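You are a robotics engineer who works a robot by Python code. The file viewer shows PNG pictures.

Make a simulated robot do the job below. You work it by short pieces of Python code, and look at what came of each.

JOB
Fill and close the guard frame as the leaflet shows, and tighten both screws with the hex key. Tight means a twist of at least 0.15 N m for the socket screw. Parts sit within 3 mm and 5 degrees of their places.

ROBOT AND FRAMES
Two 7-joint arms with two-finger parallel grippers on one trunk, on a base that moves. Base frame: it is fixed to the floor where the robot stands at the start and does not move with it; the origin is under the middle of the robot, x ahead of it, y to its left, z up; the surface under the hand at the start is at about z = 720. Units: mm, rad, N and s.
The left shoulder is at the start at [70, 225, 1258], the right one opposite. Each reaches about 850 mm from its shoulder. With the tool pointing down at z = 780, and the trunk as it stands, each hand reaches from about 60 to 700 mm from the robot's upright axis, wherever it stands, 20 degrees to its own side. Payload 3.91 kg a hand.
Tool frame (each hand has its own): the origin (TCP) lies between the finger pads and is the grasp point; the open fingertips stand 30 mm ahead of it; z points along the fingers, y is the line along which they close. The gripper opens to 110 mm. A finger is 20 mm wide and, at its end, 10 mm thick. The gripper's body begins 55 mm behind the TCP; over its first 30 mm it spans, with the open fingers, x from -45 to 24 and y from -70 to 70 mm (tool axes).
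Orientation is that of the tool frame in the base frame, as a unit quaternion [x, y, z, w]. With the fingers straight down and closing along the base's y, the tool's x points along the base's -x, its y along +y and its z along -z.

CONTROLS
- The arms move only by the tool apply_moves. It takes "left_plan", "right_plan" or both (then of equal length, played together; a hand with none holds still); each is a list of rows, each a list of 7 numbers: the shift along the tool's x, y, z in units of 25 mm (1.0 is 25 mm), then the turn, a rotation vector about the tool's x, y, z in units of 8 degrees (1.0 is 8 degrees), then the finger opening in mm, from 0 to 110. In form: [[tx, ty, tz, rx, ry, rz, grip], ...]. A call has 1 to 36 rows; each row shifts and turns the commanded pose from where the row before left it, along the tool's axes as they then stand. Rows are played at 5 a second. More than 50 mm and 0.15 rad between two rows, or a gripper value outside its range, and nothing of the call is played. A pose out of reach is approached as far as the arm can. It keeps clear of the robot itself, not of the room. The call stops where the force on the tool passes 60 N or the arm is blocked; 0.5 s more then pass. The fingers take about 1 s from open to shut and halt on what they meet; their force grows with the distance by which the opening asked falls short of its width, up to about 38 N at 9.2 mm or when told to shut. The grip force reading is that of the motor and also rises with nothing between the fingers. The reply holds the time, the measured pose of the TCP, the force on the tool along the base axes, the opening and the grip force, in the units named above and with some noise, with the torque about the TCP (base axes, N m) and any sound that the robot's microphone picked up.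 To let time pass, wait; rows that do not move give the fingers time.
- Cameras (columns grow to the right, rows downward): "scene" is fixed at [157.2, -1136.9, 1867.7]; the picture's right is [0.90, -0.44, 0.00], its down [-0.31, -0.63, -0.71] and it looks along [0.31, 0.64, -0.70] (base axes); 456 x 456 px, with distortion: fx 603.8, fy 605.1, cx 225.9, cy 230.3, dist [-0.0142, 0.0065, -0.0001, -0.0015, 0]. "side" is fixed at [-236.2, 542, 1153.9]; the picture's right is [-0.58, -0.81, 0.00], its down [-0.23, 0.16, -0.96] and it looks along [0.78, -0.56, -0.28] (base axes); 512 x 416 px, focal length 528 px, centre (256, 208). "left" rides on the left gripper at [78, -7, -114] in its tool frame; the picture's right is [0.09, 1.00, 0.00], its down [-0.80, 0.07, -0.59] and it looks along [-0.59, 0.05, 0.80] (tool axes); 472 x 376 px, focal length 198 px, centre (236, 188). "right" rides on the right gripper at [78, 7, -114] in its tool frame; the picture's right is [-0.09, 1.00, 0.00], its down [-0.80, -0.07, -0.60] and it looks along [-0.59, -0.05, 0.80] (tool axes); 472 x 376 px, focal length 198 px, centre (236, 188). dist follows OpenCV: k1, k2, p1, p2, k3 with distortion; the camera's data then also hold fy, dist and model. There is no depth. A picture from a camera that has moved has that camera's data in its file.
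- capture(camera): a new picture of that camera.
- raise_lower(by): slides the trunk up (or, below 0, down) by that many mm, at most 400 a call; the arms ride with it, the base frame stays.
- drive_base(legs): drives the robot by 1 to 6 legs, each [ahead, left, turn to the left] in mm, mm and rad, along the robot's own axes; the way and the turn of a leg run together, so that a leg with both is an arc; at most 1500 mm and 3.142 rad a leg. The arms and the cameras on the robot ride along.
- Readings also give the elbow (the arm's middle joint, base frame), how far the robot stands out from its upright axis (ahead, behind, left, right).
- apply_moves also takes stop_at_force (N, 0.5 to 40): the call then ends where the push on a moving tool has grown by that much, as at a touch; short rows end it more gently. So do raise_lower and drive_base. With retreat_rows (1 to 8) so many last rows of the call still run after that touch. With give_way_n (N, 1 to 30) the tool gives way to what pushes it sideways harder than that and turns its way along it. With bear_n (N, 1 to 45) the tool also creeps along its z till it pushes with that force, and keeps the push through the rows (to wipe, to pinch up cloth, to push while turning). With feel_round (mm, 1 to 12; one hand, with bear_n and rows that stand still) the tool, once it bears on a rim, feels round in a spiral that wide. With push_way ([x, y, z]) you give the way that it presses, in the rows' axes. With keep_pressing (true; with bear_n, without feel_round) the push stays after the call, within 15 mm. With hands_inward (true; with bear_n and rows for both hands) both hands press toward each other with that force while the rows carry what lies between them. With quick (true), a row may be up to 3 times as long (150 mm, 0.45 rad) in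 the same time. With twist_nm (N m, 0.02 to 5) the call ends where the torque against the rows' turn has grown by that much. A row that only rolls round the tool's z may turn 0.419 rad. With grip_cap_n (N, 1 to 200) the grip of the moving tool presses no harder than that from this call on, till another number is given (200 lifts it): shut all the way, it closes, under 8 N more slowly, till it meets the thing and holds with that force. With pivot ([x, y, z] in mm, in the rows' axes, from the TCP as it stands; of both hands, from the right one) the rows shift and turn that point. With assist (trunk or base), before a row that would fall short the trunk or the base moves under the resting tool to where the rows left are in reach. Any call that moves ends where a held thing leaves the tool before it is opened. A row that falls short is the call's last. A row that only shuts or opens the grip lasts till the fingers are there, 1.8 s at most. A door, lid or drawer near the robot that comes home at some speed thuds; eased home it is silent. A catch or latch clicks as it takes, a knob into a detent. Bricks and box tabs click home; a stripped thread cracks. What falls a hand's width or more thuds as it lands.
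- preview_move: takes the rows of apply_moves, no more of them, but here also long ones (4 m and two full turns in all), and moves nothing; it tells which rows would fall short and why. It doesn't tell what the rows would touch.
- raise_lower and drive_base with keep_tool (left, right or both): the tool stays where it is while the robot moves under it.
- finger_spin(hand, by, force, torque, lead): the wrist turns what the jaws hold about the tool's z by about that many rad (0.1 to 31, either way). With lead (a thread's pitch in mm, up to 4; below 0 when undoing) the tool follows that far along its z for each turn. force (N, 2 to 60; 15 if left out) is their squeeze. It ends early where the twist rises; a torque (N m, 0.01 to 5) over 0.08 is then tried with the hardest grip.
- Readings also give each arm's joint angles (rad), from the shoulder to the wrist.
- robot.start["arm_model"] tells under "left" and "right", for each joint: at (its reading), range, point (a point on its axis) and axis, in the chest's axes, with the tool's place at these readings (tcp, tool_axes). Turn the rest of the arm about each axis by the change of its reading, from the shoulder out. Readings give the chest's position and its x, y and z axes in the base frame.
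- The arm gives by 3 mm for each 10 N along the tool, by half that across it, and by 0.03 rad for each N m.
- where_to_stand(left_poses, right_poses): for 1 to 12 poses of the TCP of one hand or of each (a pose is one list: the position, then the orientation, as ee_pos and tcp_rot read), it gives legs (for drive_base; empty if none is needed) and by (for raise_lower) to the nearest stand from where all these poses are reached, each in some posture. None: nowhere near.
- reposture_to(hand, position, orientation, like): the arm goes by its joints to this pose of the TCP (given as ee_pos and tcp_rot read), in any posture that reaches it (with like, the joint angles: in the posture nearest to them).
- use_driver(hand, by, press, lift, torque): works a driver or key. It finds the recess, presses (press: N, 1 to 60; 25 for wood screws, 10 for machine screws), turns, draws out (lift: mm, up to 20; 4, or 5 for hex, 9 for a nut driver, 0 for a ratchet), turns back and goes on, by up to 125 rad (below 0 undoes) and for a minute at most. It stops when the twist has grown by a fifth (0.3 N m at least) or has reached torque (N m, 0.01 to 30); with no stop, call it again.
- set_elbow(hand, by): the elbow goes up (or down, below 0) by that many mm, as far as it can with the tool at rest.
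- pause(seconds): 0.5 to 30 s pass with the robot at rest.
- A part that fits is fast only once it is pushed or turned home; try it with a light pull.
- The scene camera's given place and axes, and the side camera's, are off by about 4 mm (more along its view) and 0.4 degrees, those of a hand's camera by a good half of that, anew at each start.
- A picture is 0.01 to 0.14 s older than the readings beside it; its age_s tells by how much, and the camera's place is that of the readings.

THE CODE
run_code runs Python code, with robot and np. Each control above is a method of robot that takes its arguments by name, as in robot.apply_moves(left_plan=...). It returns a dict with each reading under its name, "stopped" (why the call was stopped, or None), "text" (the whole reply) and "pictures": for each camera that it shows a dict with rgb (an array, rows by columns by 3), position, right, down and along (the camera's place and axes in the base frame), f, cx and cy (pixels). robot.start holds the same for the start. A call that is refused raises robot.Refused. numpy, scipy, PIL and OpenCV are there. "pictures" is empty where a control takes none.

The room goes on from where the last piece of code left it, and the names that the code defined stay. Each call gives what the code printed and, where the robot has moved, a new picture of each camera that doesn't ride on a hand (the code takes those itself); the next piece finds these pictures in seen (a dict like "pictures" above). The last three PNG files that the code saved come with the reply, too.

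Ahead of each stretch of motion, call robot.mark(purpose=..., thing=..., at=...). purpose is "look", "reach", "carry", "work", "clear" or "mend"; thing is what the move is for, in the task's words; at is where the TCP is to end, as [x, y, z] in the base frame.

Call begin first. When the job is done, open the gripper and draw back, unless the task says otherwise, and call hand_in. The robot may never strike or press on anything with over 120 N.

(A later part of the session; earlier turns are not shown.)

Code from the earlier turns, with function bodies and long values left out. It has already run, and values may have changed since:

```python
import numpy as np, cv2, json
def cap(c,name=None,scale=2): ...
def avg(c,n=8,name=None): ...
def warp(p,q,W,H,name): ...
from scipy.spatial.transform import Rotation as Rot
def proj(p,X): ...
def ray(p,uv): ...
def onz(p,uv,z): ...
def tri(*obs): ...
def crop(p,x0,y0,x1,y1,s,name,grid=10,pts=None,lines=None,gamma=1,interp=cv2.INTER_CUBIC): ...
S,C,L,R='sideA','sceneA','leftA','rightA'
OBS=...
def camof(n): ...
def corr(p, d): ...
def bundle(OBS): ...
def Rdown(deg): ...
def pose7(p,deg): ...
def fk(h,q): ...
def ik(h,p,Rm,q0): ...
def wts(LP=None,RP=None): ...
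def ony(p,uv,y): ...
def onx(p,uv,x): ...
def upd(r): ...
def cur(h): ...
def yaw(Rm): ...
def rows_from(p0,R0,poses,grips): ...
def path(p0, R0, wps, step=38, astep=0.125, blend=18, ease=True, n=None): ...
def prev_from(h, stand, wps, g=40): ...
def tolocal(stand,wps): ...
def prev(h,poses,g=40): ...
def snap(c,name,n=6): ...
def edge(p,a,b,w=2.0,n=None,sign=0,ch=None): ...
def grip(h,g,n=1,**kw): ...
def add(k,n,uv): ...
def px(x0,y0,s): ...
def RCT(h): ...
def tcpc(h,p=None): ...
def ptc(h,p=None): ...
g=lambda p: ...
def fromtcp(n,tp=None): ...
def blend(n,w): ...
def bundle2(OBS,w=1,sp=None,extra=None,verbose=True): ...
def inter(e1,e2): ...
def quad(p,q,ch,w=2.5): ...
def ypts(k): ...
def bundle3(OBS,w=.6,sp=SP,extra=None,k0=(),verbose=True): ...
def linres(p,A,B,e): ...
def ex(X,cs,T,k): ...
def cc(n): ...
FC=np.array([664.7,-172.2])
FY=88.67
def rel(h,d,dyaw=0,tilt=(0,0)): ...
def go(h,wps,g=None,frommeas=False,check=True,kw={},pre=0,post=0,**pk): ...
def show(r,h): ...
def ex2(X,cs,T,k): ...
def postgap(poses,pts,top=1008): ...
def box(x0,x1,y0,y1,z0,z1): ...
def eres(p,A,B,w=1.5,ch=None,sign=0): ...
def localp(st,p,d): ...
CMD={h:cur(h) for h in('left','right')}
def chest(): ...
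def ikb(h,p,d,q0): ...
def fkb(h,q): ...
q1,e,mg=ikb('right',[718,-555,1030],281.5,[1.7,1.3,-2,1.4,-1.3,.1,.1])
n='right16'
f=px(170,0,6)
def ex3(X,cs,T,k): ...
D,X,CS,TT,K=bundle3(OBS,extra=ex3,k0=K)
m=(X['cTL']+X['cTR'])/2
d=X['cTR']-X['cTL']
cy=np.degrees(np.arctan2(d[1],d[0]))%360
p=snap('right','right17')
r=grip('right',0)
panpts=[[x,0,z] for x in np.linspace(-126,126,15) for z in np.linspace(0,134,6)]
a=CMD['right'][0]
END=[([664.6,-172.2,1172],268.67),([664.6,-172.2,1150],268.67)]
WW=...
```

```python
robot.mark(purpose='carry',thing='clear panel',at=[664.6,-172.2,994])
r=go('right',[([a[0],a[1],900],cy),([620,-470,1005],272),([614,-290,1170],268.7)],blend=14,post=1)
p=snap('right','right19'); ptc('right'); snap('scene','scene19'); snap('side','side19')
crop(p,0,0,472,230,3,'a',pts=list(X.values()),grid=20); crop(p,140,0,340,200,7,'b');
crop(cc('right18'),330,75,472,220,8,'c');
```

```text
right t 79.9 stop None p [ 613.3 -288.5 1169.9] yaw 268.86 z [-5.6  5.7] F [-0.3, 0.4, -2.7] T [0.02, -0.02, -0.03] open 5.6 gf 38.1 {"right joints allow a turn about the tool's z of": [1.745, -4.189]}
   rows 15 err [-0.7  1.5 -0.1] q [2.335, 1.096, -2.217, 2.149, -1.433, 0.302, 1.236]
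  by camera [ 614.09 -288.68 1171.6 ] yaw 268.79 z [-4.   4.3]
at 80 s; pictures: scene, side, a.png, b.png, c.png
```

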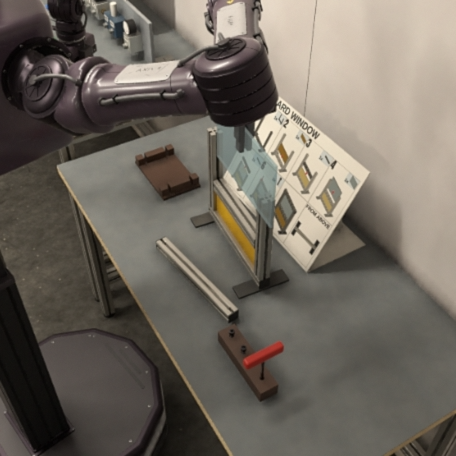

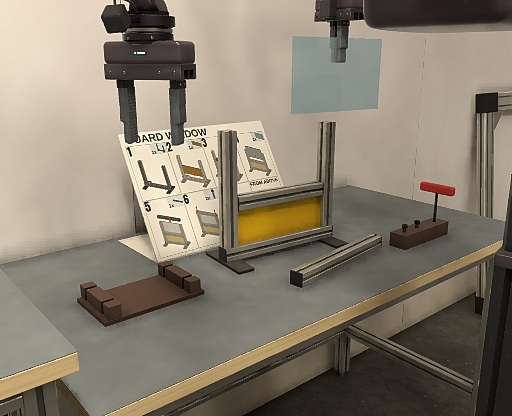

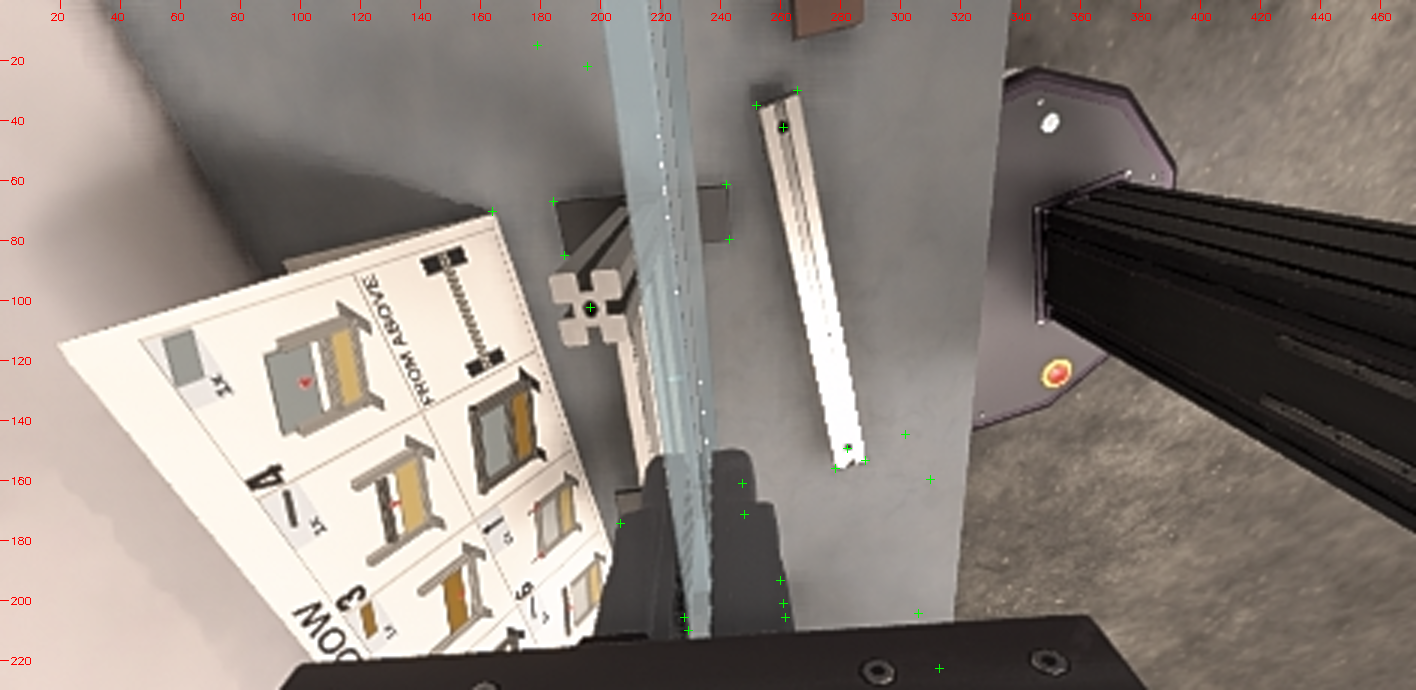

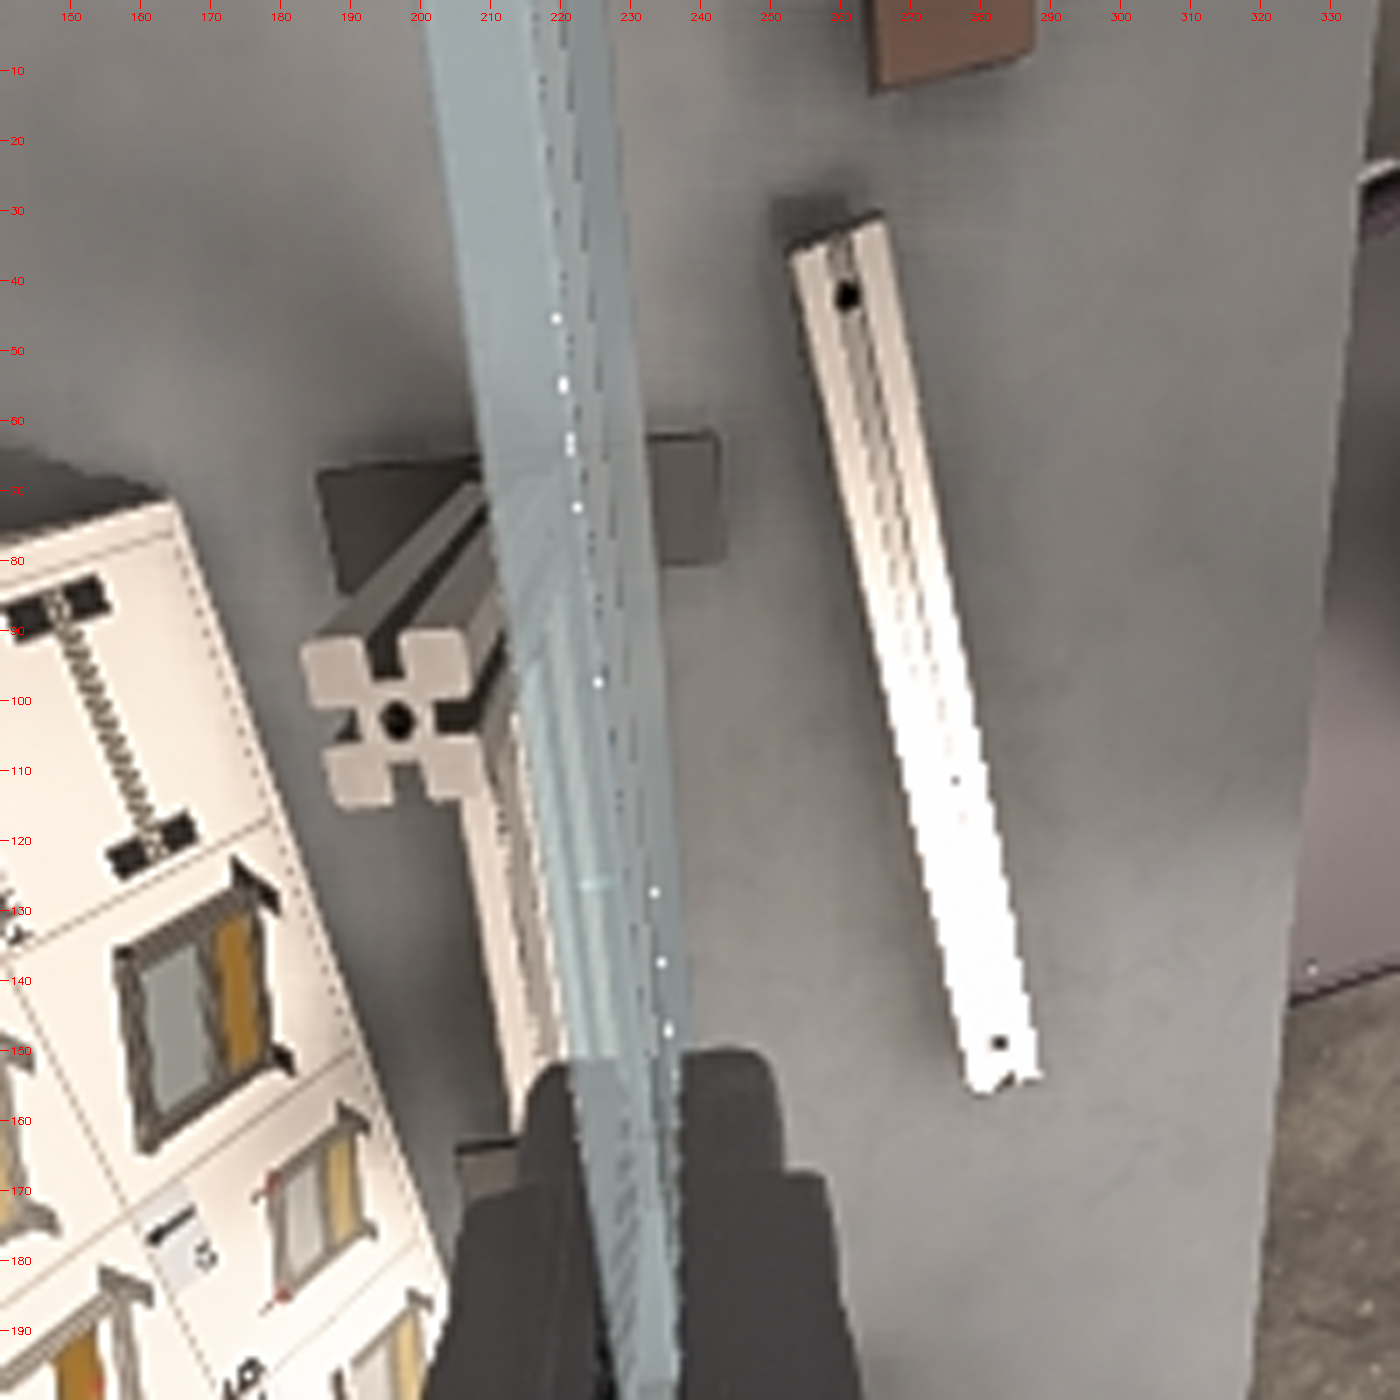

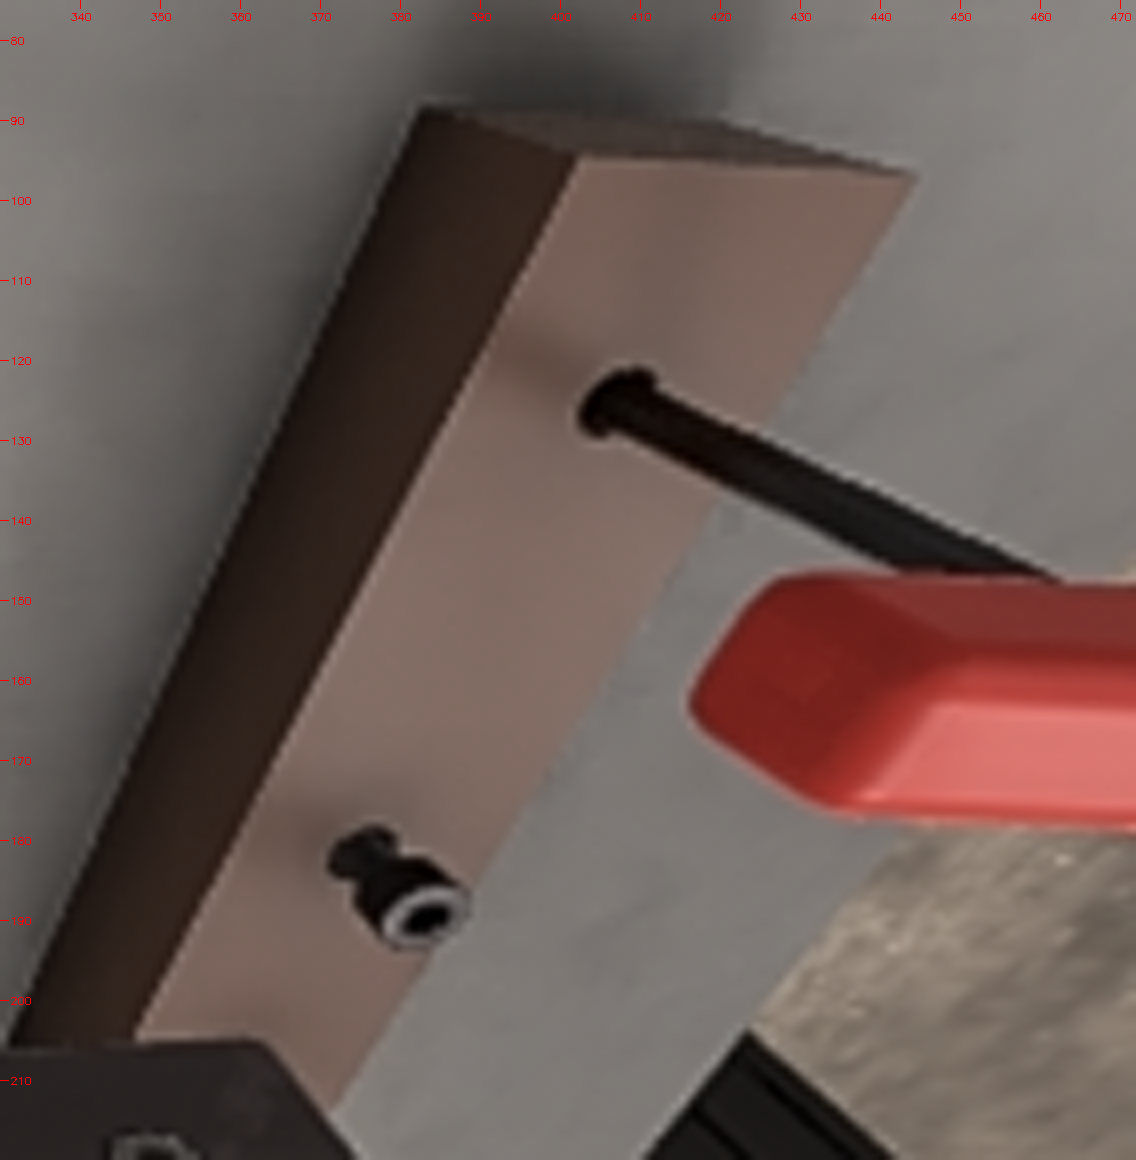

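```python
n='right19'; f=px(140,0,7)
add('pR',n,f(397,720)); add('fRB2',n,f(315,473)); add('fRR',n,f(718,434)); add('fRL',n,f(724,563)); add('lfR',n,f(174,499)); add('tRB',n,f(786,250)); add('tRF',n,f(884,214)); add('hR',n,f(847,296)); add('hL',n,f(1000,1043)); add('tLF',n,f(1043,1078)); add('tLB',n,f(969,1096))
n='right18'; f=px(330,75,8)
add('kb',n,f(617,402)); add('s2',n,f(425,916)); add('b1',n,f(578,156)); add('b2',n,f(920,175))
add('b1','right16',(170+960/6,533/6)); add('b2','right16',(170+1104/6,539/6)); add('b1',C,(205+513/7,255+906/7)); add('b2',C,(205+388/7,255+973/7)); add('b2',S,(335+1135/10,150+715/10))
r=go('right',[([664.6,-172.2,1172],268.7),([664.6,-172.2,1150],268.7)],step=28,blend=6,post=2)
p=snap('right','right20'); ptc('right'); snap('scene','scene20'); snap('side','side20')
crop(p,0,0,472,230,3,'a',pts=list(X.values()),grid=20);
a,Rm=blend('right20',.5); bx=box(-126,126,-3,3,-21,134)@Rm.T+a
crop(cc('side20'),205,25,350,150,8,'b',pts=list(bx.reshape(-1,3))+[X['pL'],X['pR']]);
crop(cc('scene20'),195,110,290,215,10,'c',pts=list(bx.reshape(-1,3))+[X['pL'],X['pR']]);
```

```text
right t 82.6 stop None p [ 664.5 -171.5 1150.3] yaw 268.70 z [ 1.4 -1.4] F [1.3, 0.8, -3.0] T [0.03, 0.01, -0.02] open 5.6 gf 37.6 {'left_mean force': [-0.18, 0.09, 0.39], 'right_mean force': [0.0, 0.03, -2.78], "right joints allow a turn about the tool's z of": [1.571, -4.538]}
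   rows 10 err [-0.1  0.7  0.3] q [2.114, 0.661, -2.117, 1.855, -1.265, 0.344, 1.403]
  by camera [ 665.37 -172.5  1150.8 ] yaw 268.90 z [ 0.7 -1.3]
at 83 s; pictures: scene, side, a.png, b.png, c.png
```

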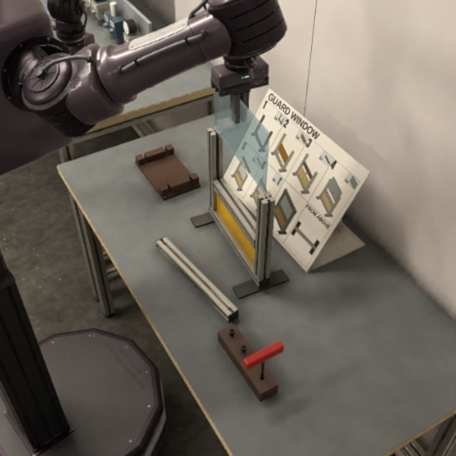

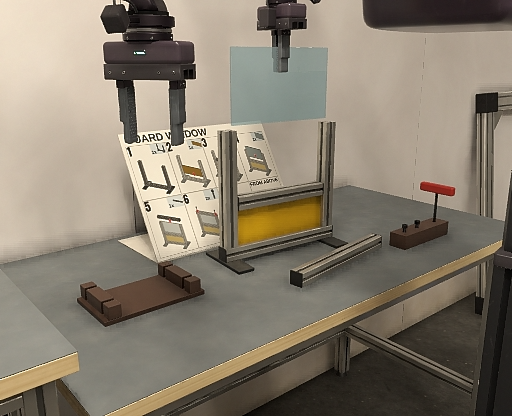

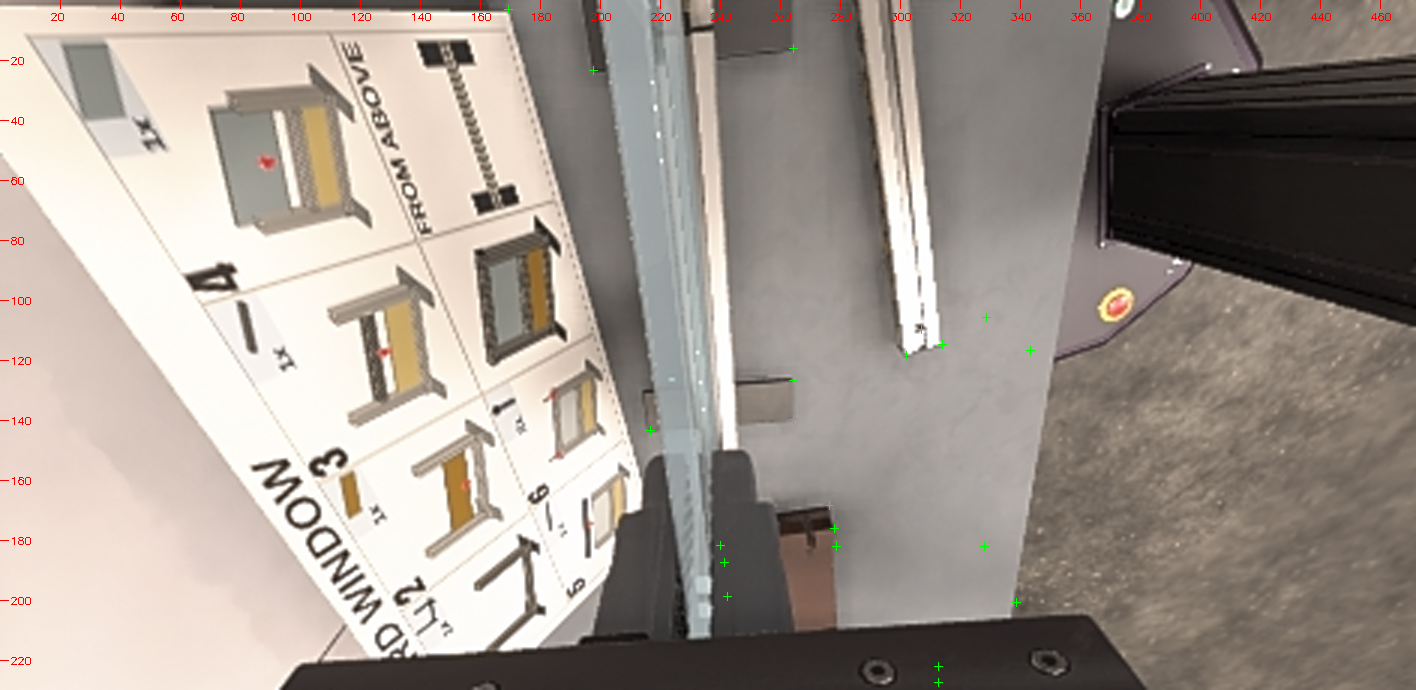

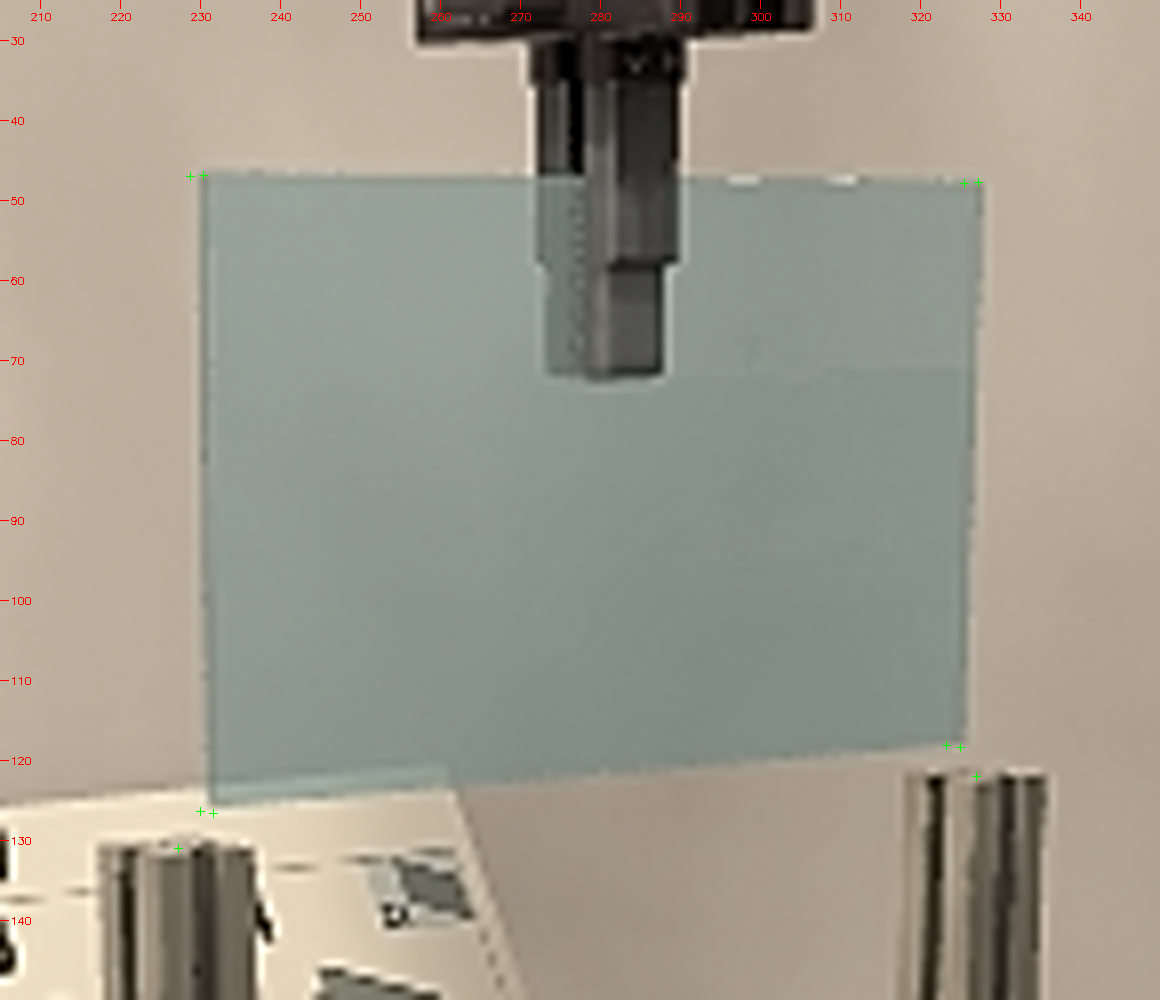

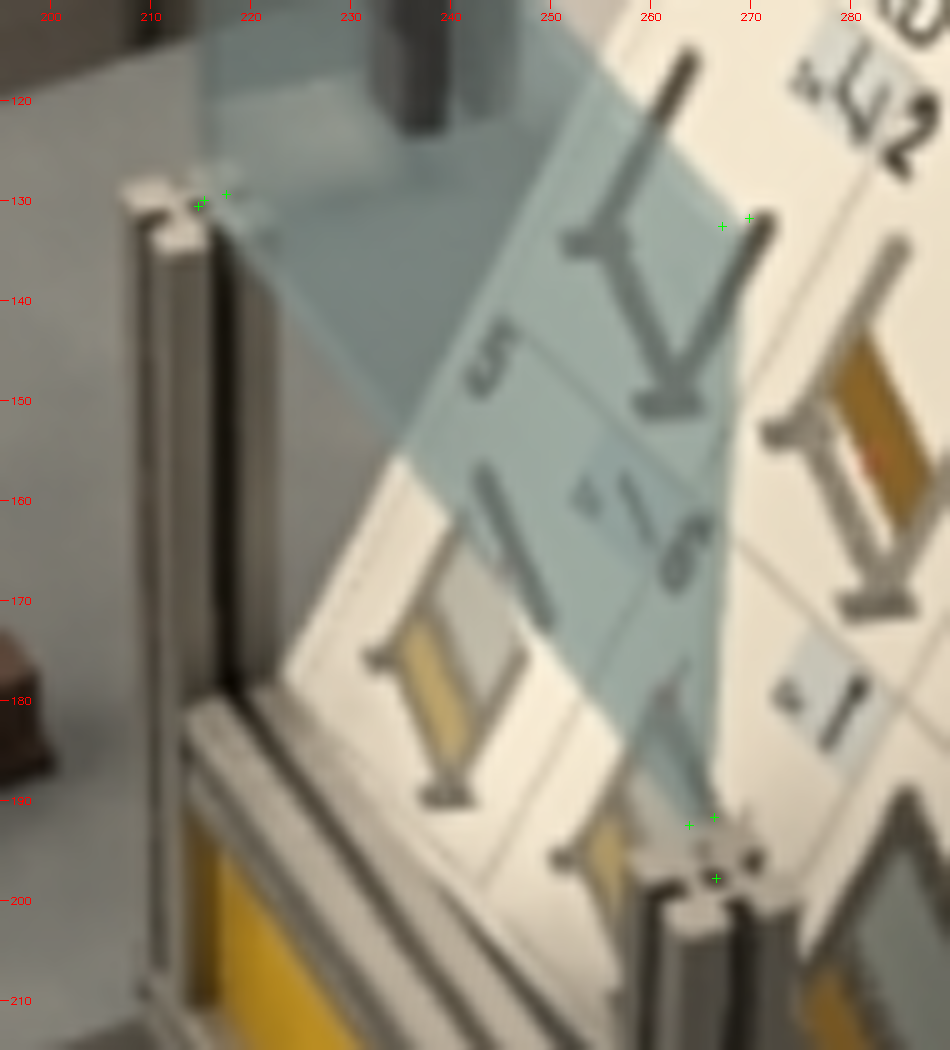

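```python
ch=(1,-.5,-.5)
for i in ('19','20'):
    a,Rm=blend('right'+i,.5); p=cc('side'+i)
    for z0,z1 in((-15,50),(55,125)):
        print(i,z0,'side L',eres(p,a+Rm@[-125.8,-2.8,z0],a+Rm@[-125.8,-2.8,z1],2,ch),eres(p,a+Rm@[-125.8,-2.8,z0],a+Rm@[-125.8,-2.8,z1],2),'R',eres(p,a+Rm@[125.8,2.8,z0],a+Rm@[125.8,2.8,z1],2,ch),eres(p,a+Rm@[125.8,2.8,z0],a+Rm@[125.8,2.8,z1],2))
    for x0,x1 in((-120,-30),(30,120)): print('  top/bot',eres(p,a+Rm@[x0,0,-21],a+Rm@[x1,0,-21],2),eres(p,a+Rm@[x0,3,134],a+Rm@[x1,3,134],2))
p=cc('scene20')
print('scene R',eres(p,a+Rm@[125.8,-2.8,70],a+Rm@[125.8,-2.8,115],2,ch),eres(p,a+Rm@[125.8,-2.8,70],a+Rm@[125.8,-2.8,115],2),'L',eres(p,a+Rm@[-125.8,2.8,70],a+Rm@[-125.8,2.8,120],2,ch),'bot',eres(p,a+Rm@[0,2.8,134],a+Rm@[90,2.8,134],2,ch))
T=Rdown(FY)
print('scene posts',eres(p,X['pL']+T@[14.5,-14.5,5],X['pL']+T@[14.5,-14.5,100]),eres(p,X['pR']+T@[-14.5,14.5,3],X['pR']+T@[-14.5,14.5,20]))
p=cc('right20'); T=Rdown(FY)
for y in(-14.6,-4): 
    A,B=np.r_[FC,868]+T@[-110,y,0],np.r_[FC,868]+T@[90,y,0]; e=edge(p,proj(p,A),proj(p,B),1.5); print('midbar',y,[T.T@(onz(p,u,868)-np.r_[FC,868]) for u in e[:2]])
for y,z in((-2.9,-20.7),(2.9,133)):
    A,B=a+Rm@[88,y,z],a+Rm@[35,y,z]; e=edge(p,proj(p,A),proj(p,B),2.5,ch=ch); print('panel in hand',y,e[0]-proj(p,A),e[1]-proj(p,B))
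p=cc('right19'); a9,R9=blend('right19',.6)
for y,z in((-2.9,-20.7),(2.9,133)):
    A,B=a9+R9@[88,y,z],a9+R9@[35,y,z]; e=edge(p,proj(p,A),proj(p,B),2.5,ch=ch); print('panel in hand 19',y,e[0]-proj(p,A),e[1]-proj(p,B))
crop(cc('right20'),160,0,330,190,7,'a');
```

```text
19 -15 side L [0.73 0.01] [0.6  0.01] R [0.63 0.04] [0.7  0.04]
19 55 side L [0.72 0.01] [0.53 0.01] R [0.48 0.03] [0.59 0.04]
  top/bot [ 0.   -0.05] [-0.01 -0.16]
  top/bot [-0.    0.12] [-0.   -0.01]
20 -15 side L [ 0.82 -0.01] [ 0.73 -0.01] R [0.79 0.03] [0.88 0.03]
20 55 side L [ 0.72 -0.01] [ 0.56 -0.01] R [0.7  0.02] [0.8  0.03]
  top/bot [ 0.   -0.29] [-0.04 -0.5 ]
  top/bot [ 0.   -0.41] [-0.03 -0.36]
scene R [-0.16 -0.01] [-0.02 -0.  ] L [-0.3  0. ] bot [-0.09  0.07]
scene posts [ 1.27 -0.03] [-0.01 -0.  ]
midbar -14.6 [array([-110.08,  -12.56,    0.  ]), array([ 89.96, -12.97,   0.  ])]
midbar -4 [array([-110.03,   -2.81,    0.  ]), array([89.99, -3.  ,  0.  ])]
panel in hand -2.9 [-1.5   0.21] [-0.92  0.13]
panel in hand 2.9 [-0.22  0.02] [-0.38  0.03]
panel in hand 19 -2.9 [-2.23  0.31] [-1.02  0.14]
panel in hand 19 2.9 [-0.62  0.05] [-0.55  0.04]
at 83 s; pictures: a.png
```

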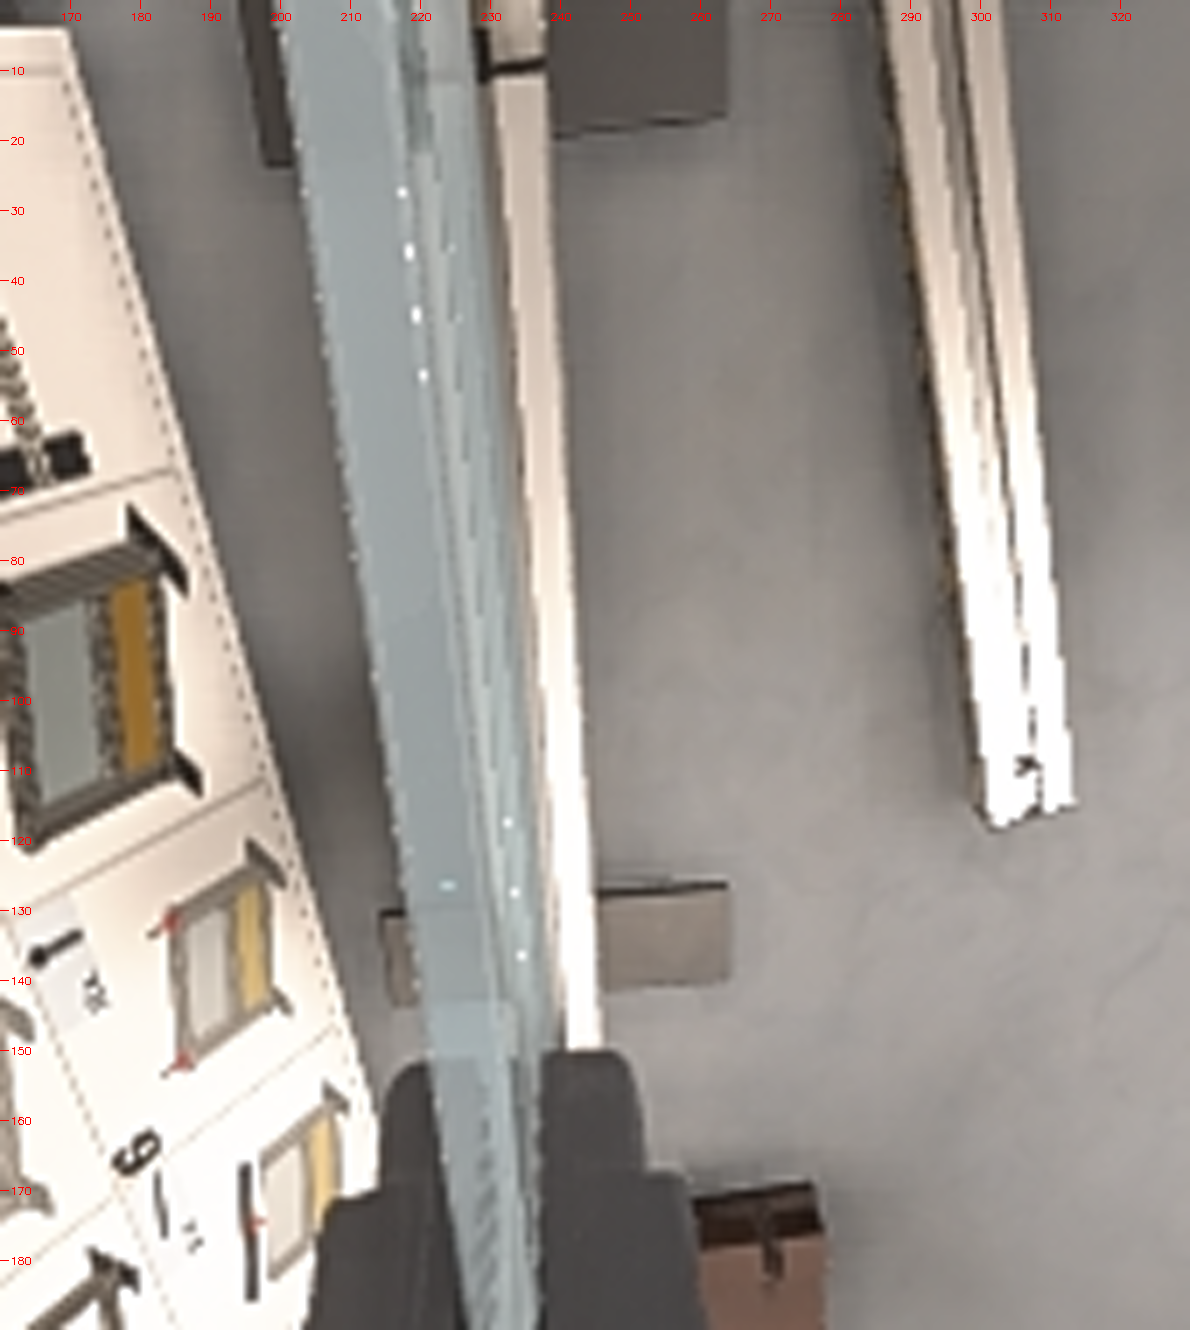

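```python
r=go('right',[rel('right',[.4,1.3,-4],-.04),rel('right',[.4,1.3,-22],-.04)],n=9,ease=False,blend=0,kw=dict(stop_at_force=3.5))
ptc('right'); p=snap('side','side21'); crop(p,205,25,350,150,8,'b',pts=[X['pL'],X['pR']]);
p=snap('scene','scene21'); crop(p,195,110,290,215,10,'c');
```

```text
right t 84.7 stop None p [ 666.4 -171.6 1127.5] yaw 268.70 z [ 1.4 -1.4] F [0.5, -0.6, -2.8] T [0.0, -0.03, -0.05] open 5.6 gf 37.8 {"right joints allow a turn about the tool's z of": [1.571, -4.538]}
   rows 9 err [ 1.4 -0.7 -0.5] q [2.065, 0.656, -2.128, 1.85, -1.232, 0.298, 1.41]
  by camera [ 667.08 -171.73 1128.84] yaw 268.67 z [ 1.6 -2.2]
at 85 s; pictures: scene, side, b.png, c.png
```

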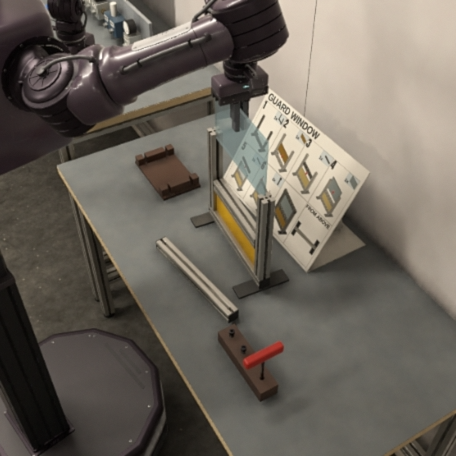

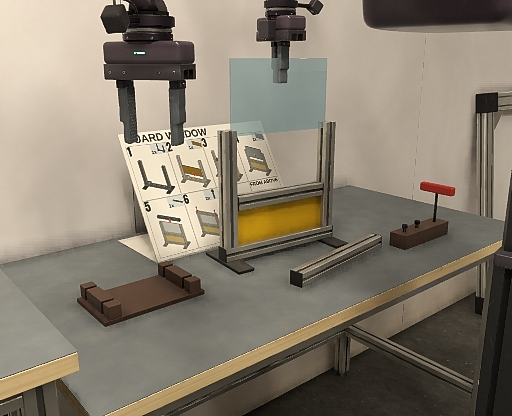

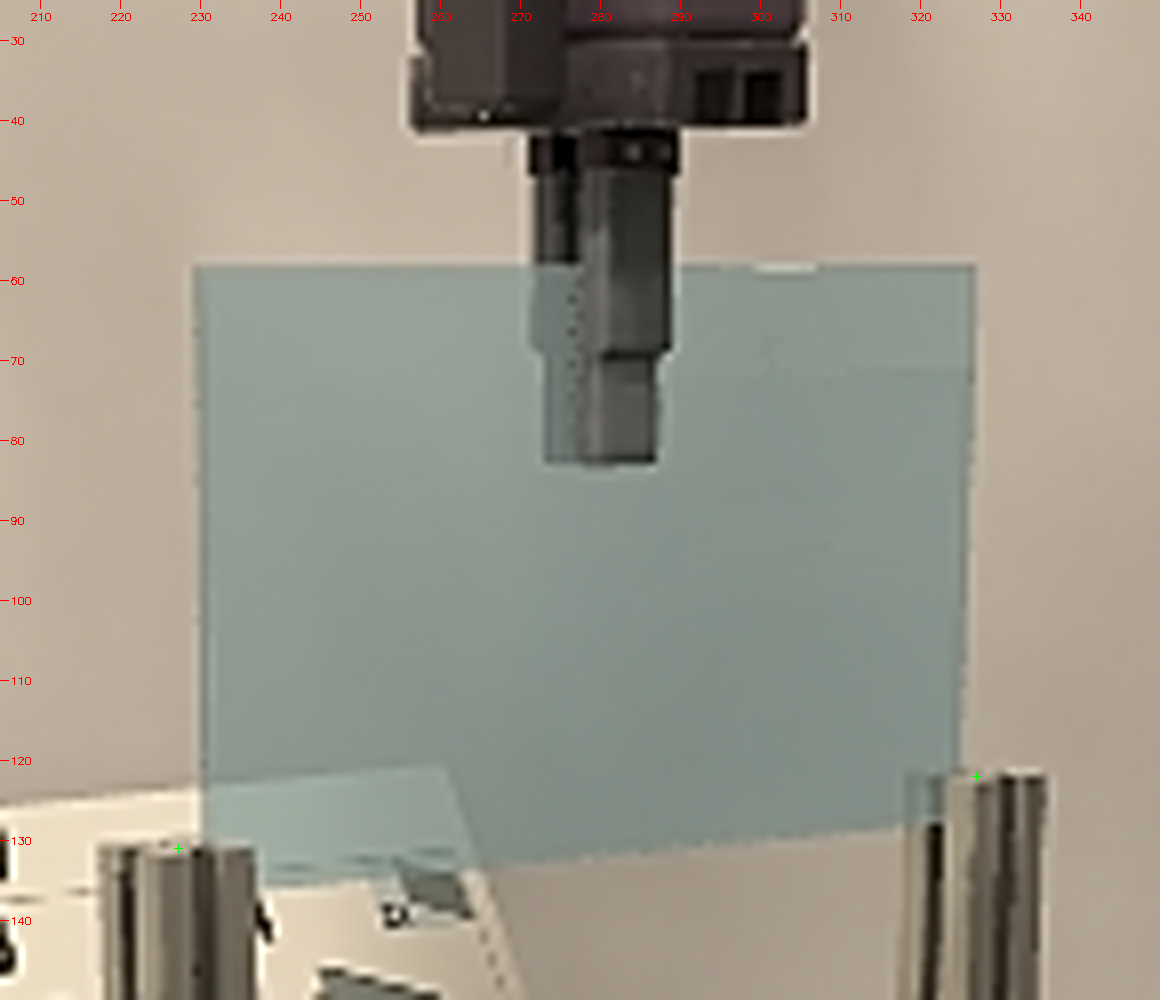

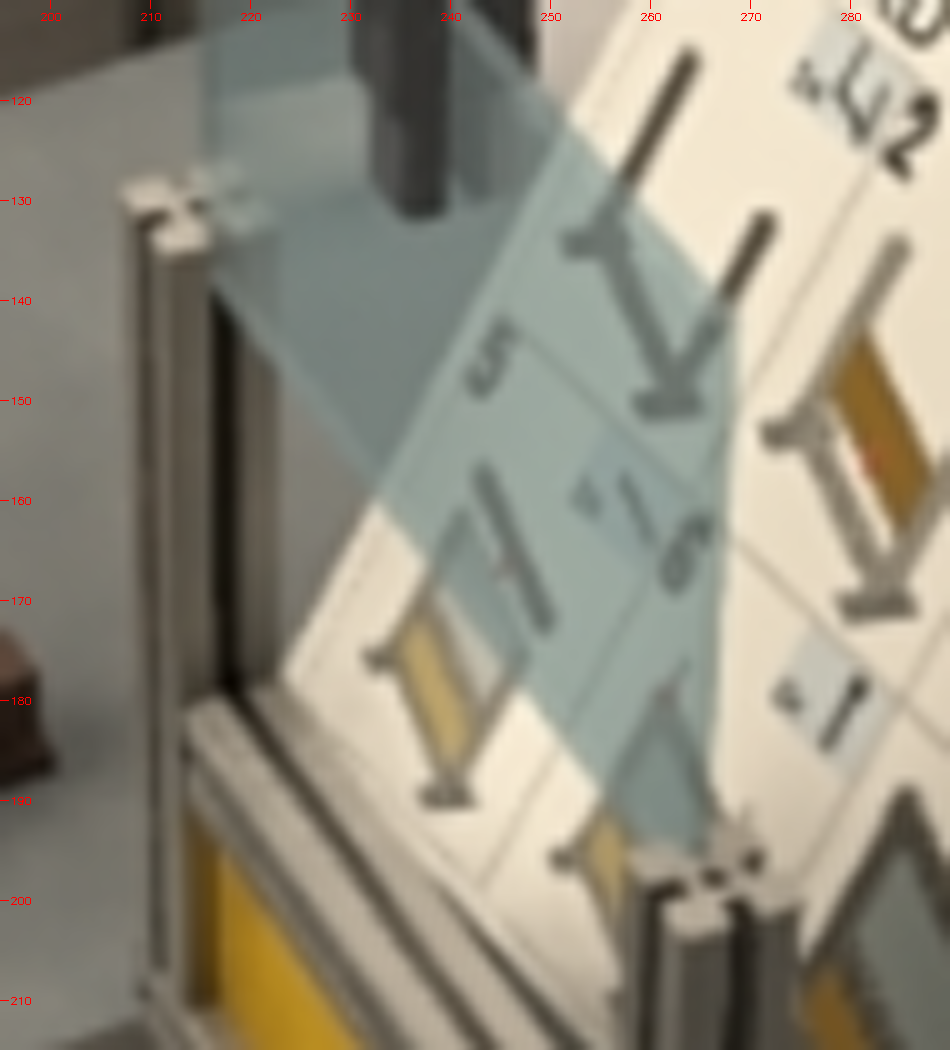

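```python
z0=CMD['right'][0][2]
r=go('right',[rel('right',[-.2,0,1008-z0])],step=10,ease=False,blend=0,kw=dict(stop_at_force=5))
if not r['stopped']:
    r=go('right',[rel('right',[0,0,-20])],n=8,ease=False,kw=dict(stop_at_force=6))
ptc('right'); p=snap('side','side22'); crop(p,195,90,350,280,6,'b',pts=[X[k] for k in('pL','pR','fLL','fRR')]); snap('scene','scene22')
p=snap('right','right22'); crop(p,0,0,472,230,3,'a',pts=list(X.values()),grid=20);
```

```text
right t 89.9 stop None p [ 664.5 -171.9 1008.4] yaw 268.70 z [-0.  -2.8] F [-0.1, 0.6, -2.9] T [0.0, -0.03, 0.02] open 5.6 gf 37.9 {"right joints allow a turn about the tool's z of": [1.745, -4.538]}
   rows 13 err [-0.3 -1.   0.4] q [1.826, 0.593, -2.236, 1.747, -1.023, 0.115, 1.391]
right t 92.1 stop stopped in row 8 (right hand): the force on the tool changed by as much as was asked; the commanded pose now lies on the row's line, as far along as the tool got p [ 665.8 -171.9  993.7] yaw 268.70 z [ 1.4 -1.4] F [-0.7, -0.1, -0.9] T [-0.06, -0.02, -0.03] open 5.6 gf 37.7 {"right joints allow a turn about the tool's z of": [1.745, -4.538]}
   rows 8 err [ 1. -1.  0.] q [1.754, 0.602, -2.189, 1.717, -1.042, 0.073, 1.361]
  by camera [ 667.11 -171.13  994.64] yaw 268.61 z [ 1.2 -2.2]
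at 92 s; pictures: scene, side, b.png, a.png
```

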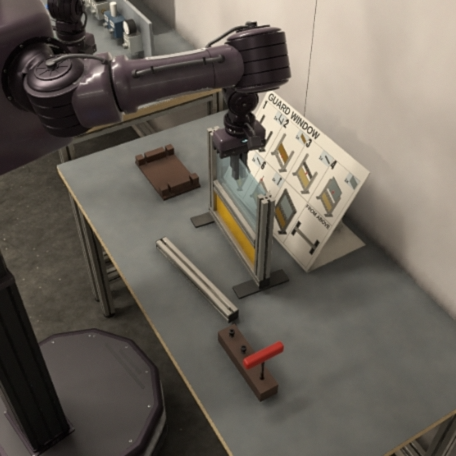

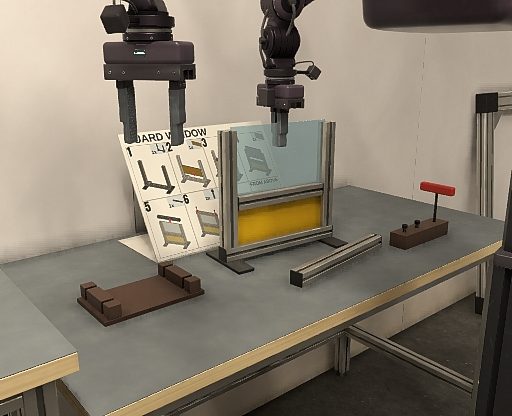

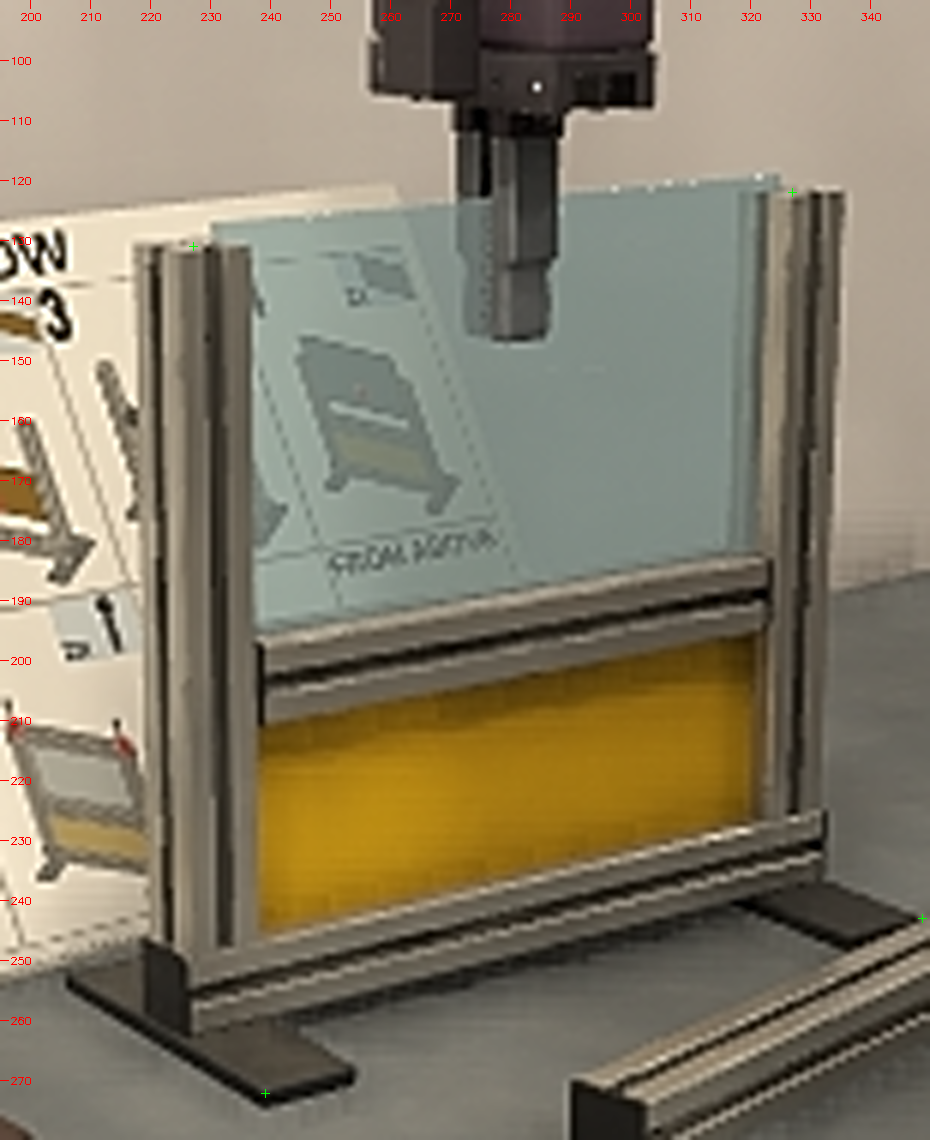

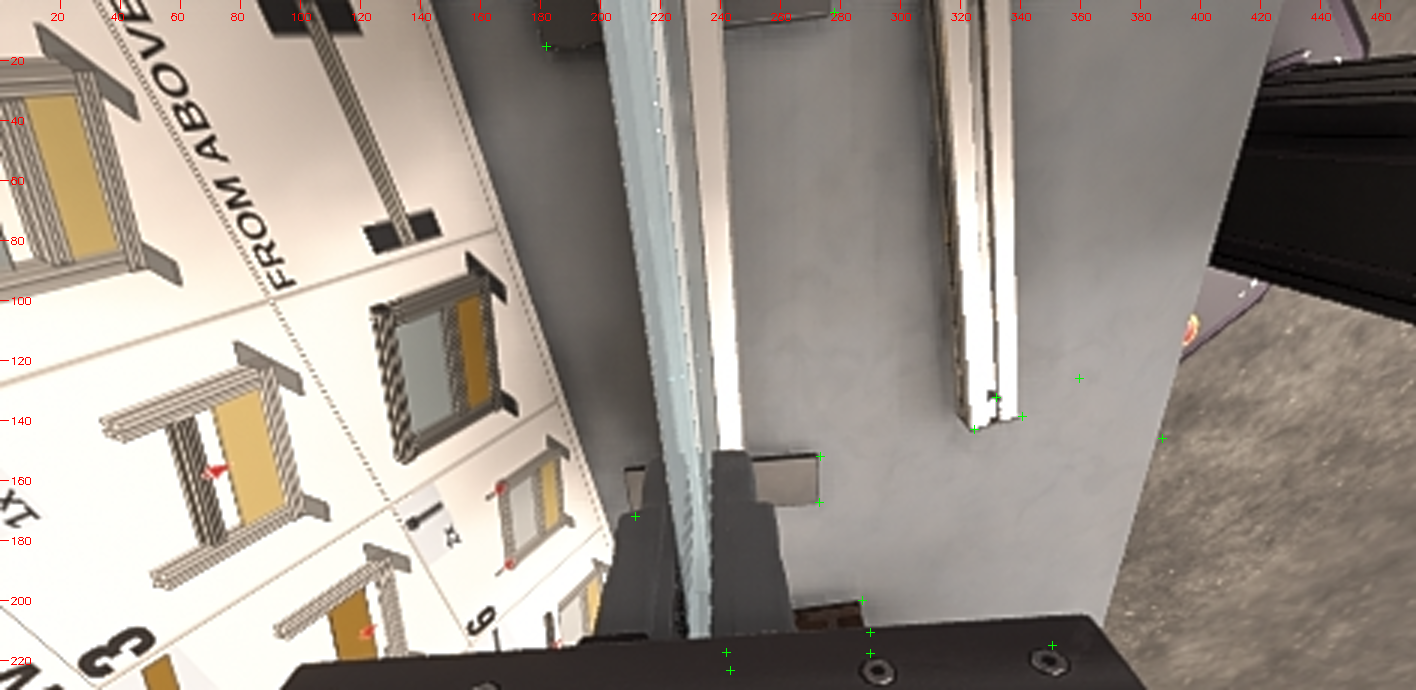

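```python
robot.mark(purpose='clear',thing='clear panel',at=[665,-171,1060])
r=grip('right',50)
a=CMD['right'][0]
r=go('right',[([a[0],a[1],1064],268.7),([625,-182,1066],271)],blend=7,step=32)
p=snap('right','right23'); snap('side','side23'); snap('scene','scene23')
robot.mark(purpose='reach',thing='top bar',at=[520.8,-225.4,754])
r=go('right',[([570,-205,1040],276),([520.8,-225.2,880],281.85),([520.8,-225.2,755],281.9)],blend=14,post=1)
ptc('right'); p=snap('right','right24'); crop(p,0,0,472,230,3,'a',pts=list(X.values()),grid=20); snap('side','side24'); snap('scene','scene24')
crop(cc('side24'),195,100,400,300,6,'b',pts=[X[k] for k in('pL','pR','fLL','fRR')]);
crop(cc('right23'),0,0,472,230,3,'c',pts=list(X.values()),grid=20);
```

```text
right t 93.0 stop None p [ 664.9 -171.4  992.2] yaw 268.70 z [-0.  -2.8] F [0.2, -0.5, -1.0] T [0.02, 0.02, -0.01] open 50.2 gf 0.0 {'left_mean force': [-0.02, -0.09, -0.19], 'right_mean force': [0.06, 0.03, -0.6], "right joints allow a turn about the tool's z of": [1.745, -4.538]}
right t 94.6 stop None p [ 624.2 -181.5 1066. ] yaw 270.97 z [5.7 0. ] F [-0.2, 0.7, 0.6] T [0.02, -0.02, 0.0] open 50.2 gf 0.1 {"right joints allow a turn about the tool's z of": [1.571, -4.538]}
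   rows 6 err [-0.8  0.5  0. ] q [1.922, 0.726, -2.128, 1.974, -1.178, 0.11, 1.433]
right t 97.4 stop None p [ 520.3 -225.5  755.8] yaw 281.77 z [-3.1  2.5] F [0.1, -0.1, 0.2] T [0.03, 0.0, -0.04] open 50.2 gf 0.1 {"right joints allow a turn about the tool's z of": [4.887, -4.189]}
   rows 13 err [-0.5 -0.3  0.8] q [1.059, 0.644, -2.173, 1.564, -0.639, -0.396, 0.899]
  by camera [ 520.86 -225.64  757.94] yaw 281.76 z [-4.1 -0. ]
at 97 s; pictures: scene, side, a.png, b.png, c.png
```

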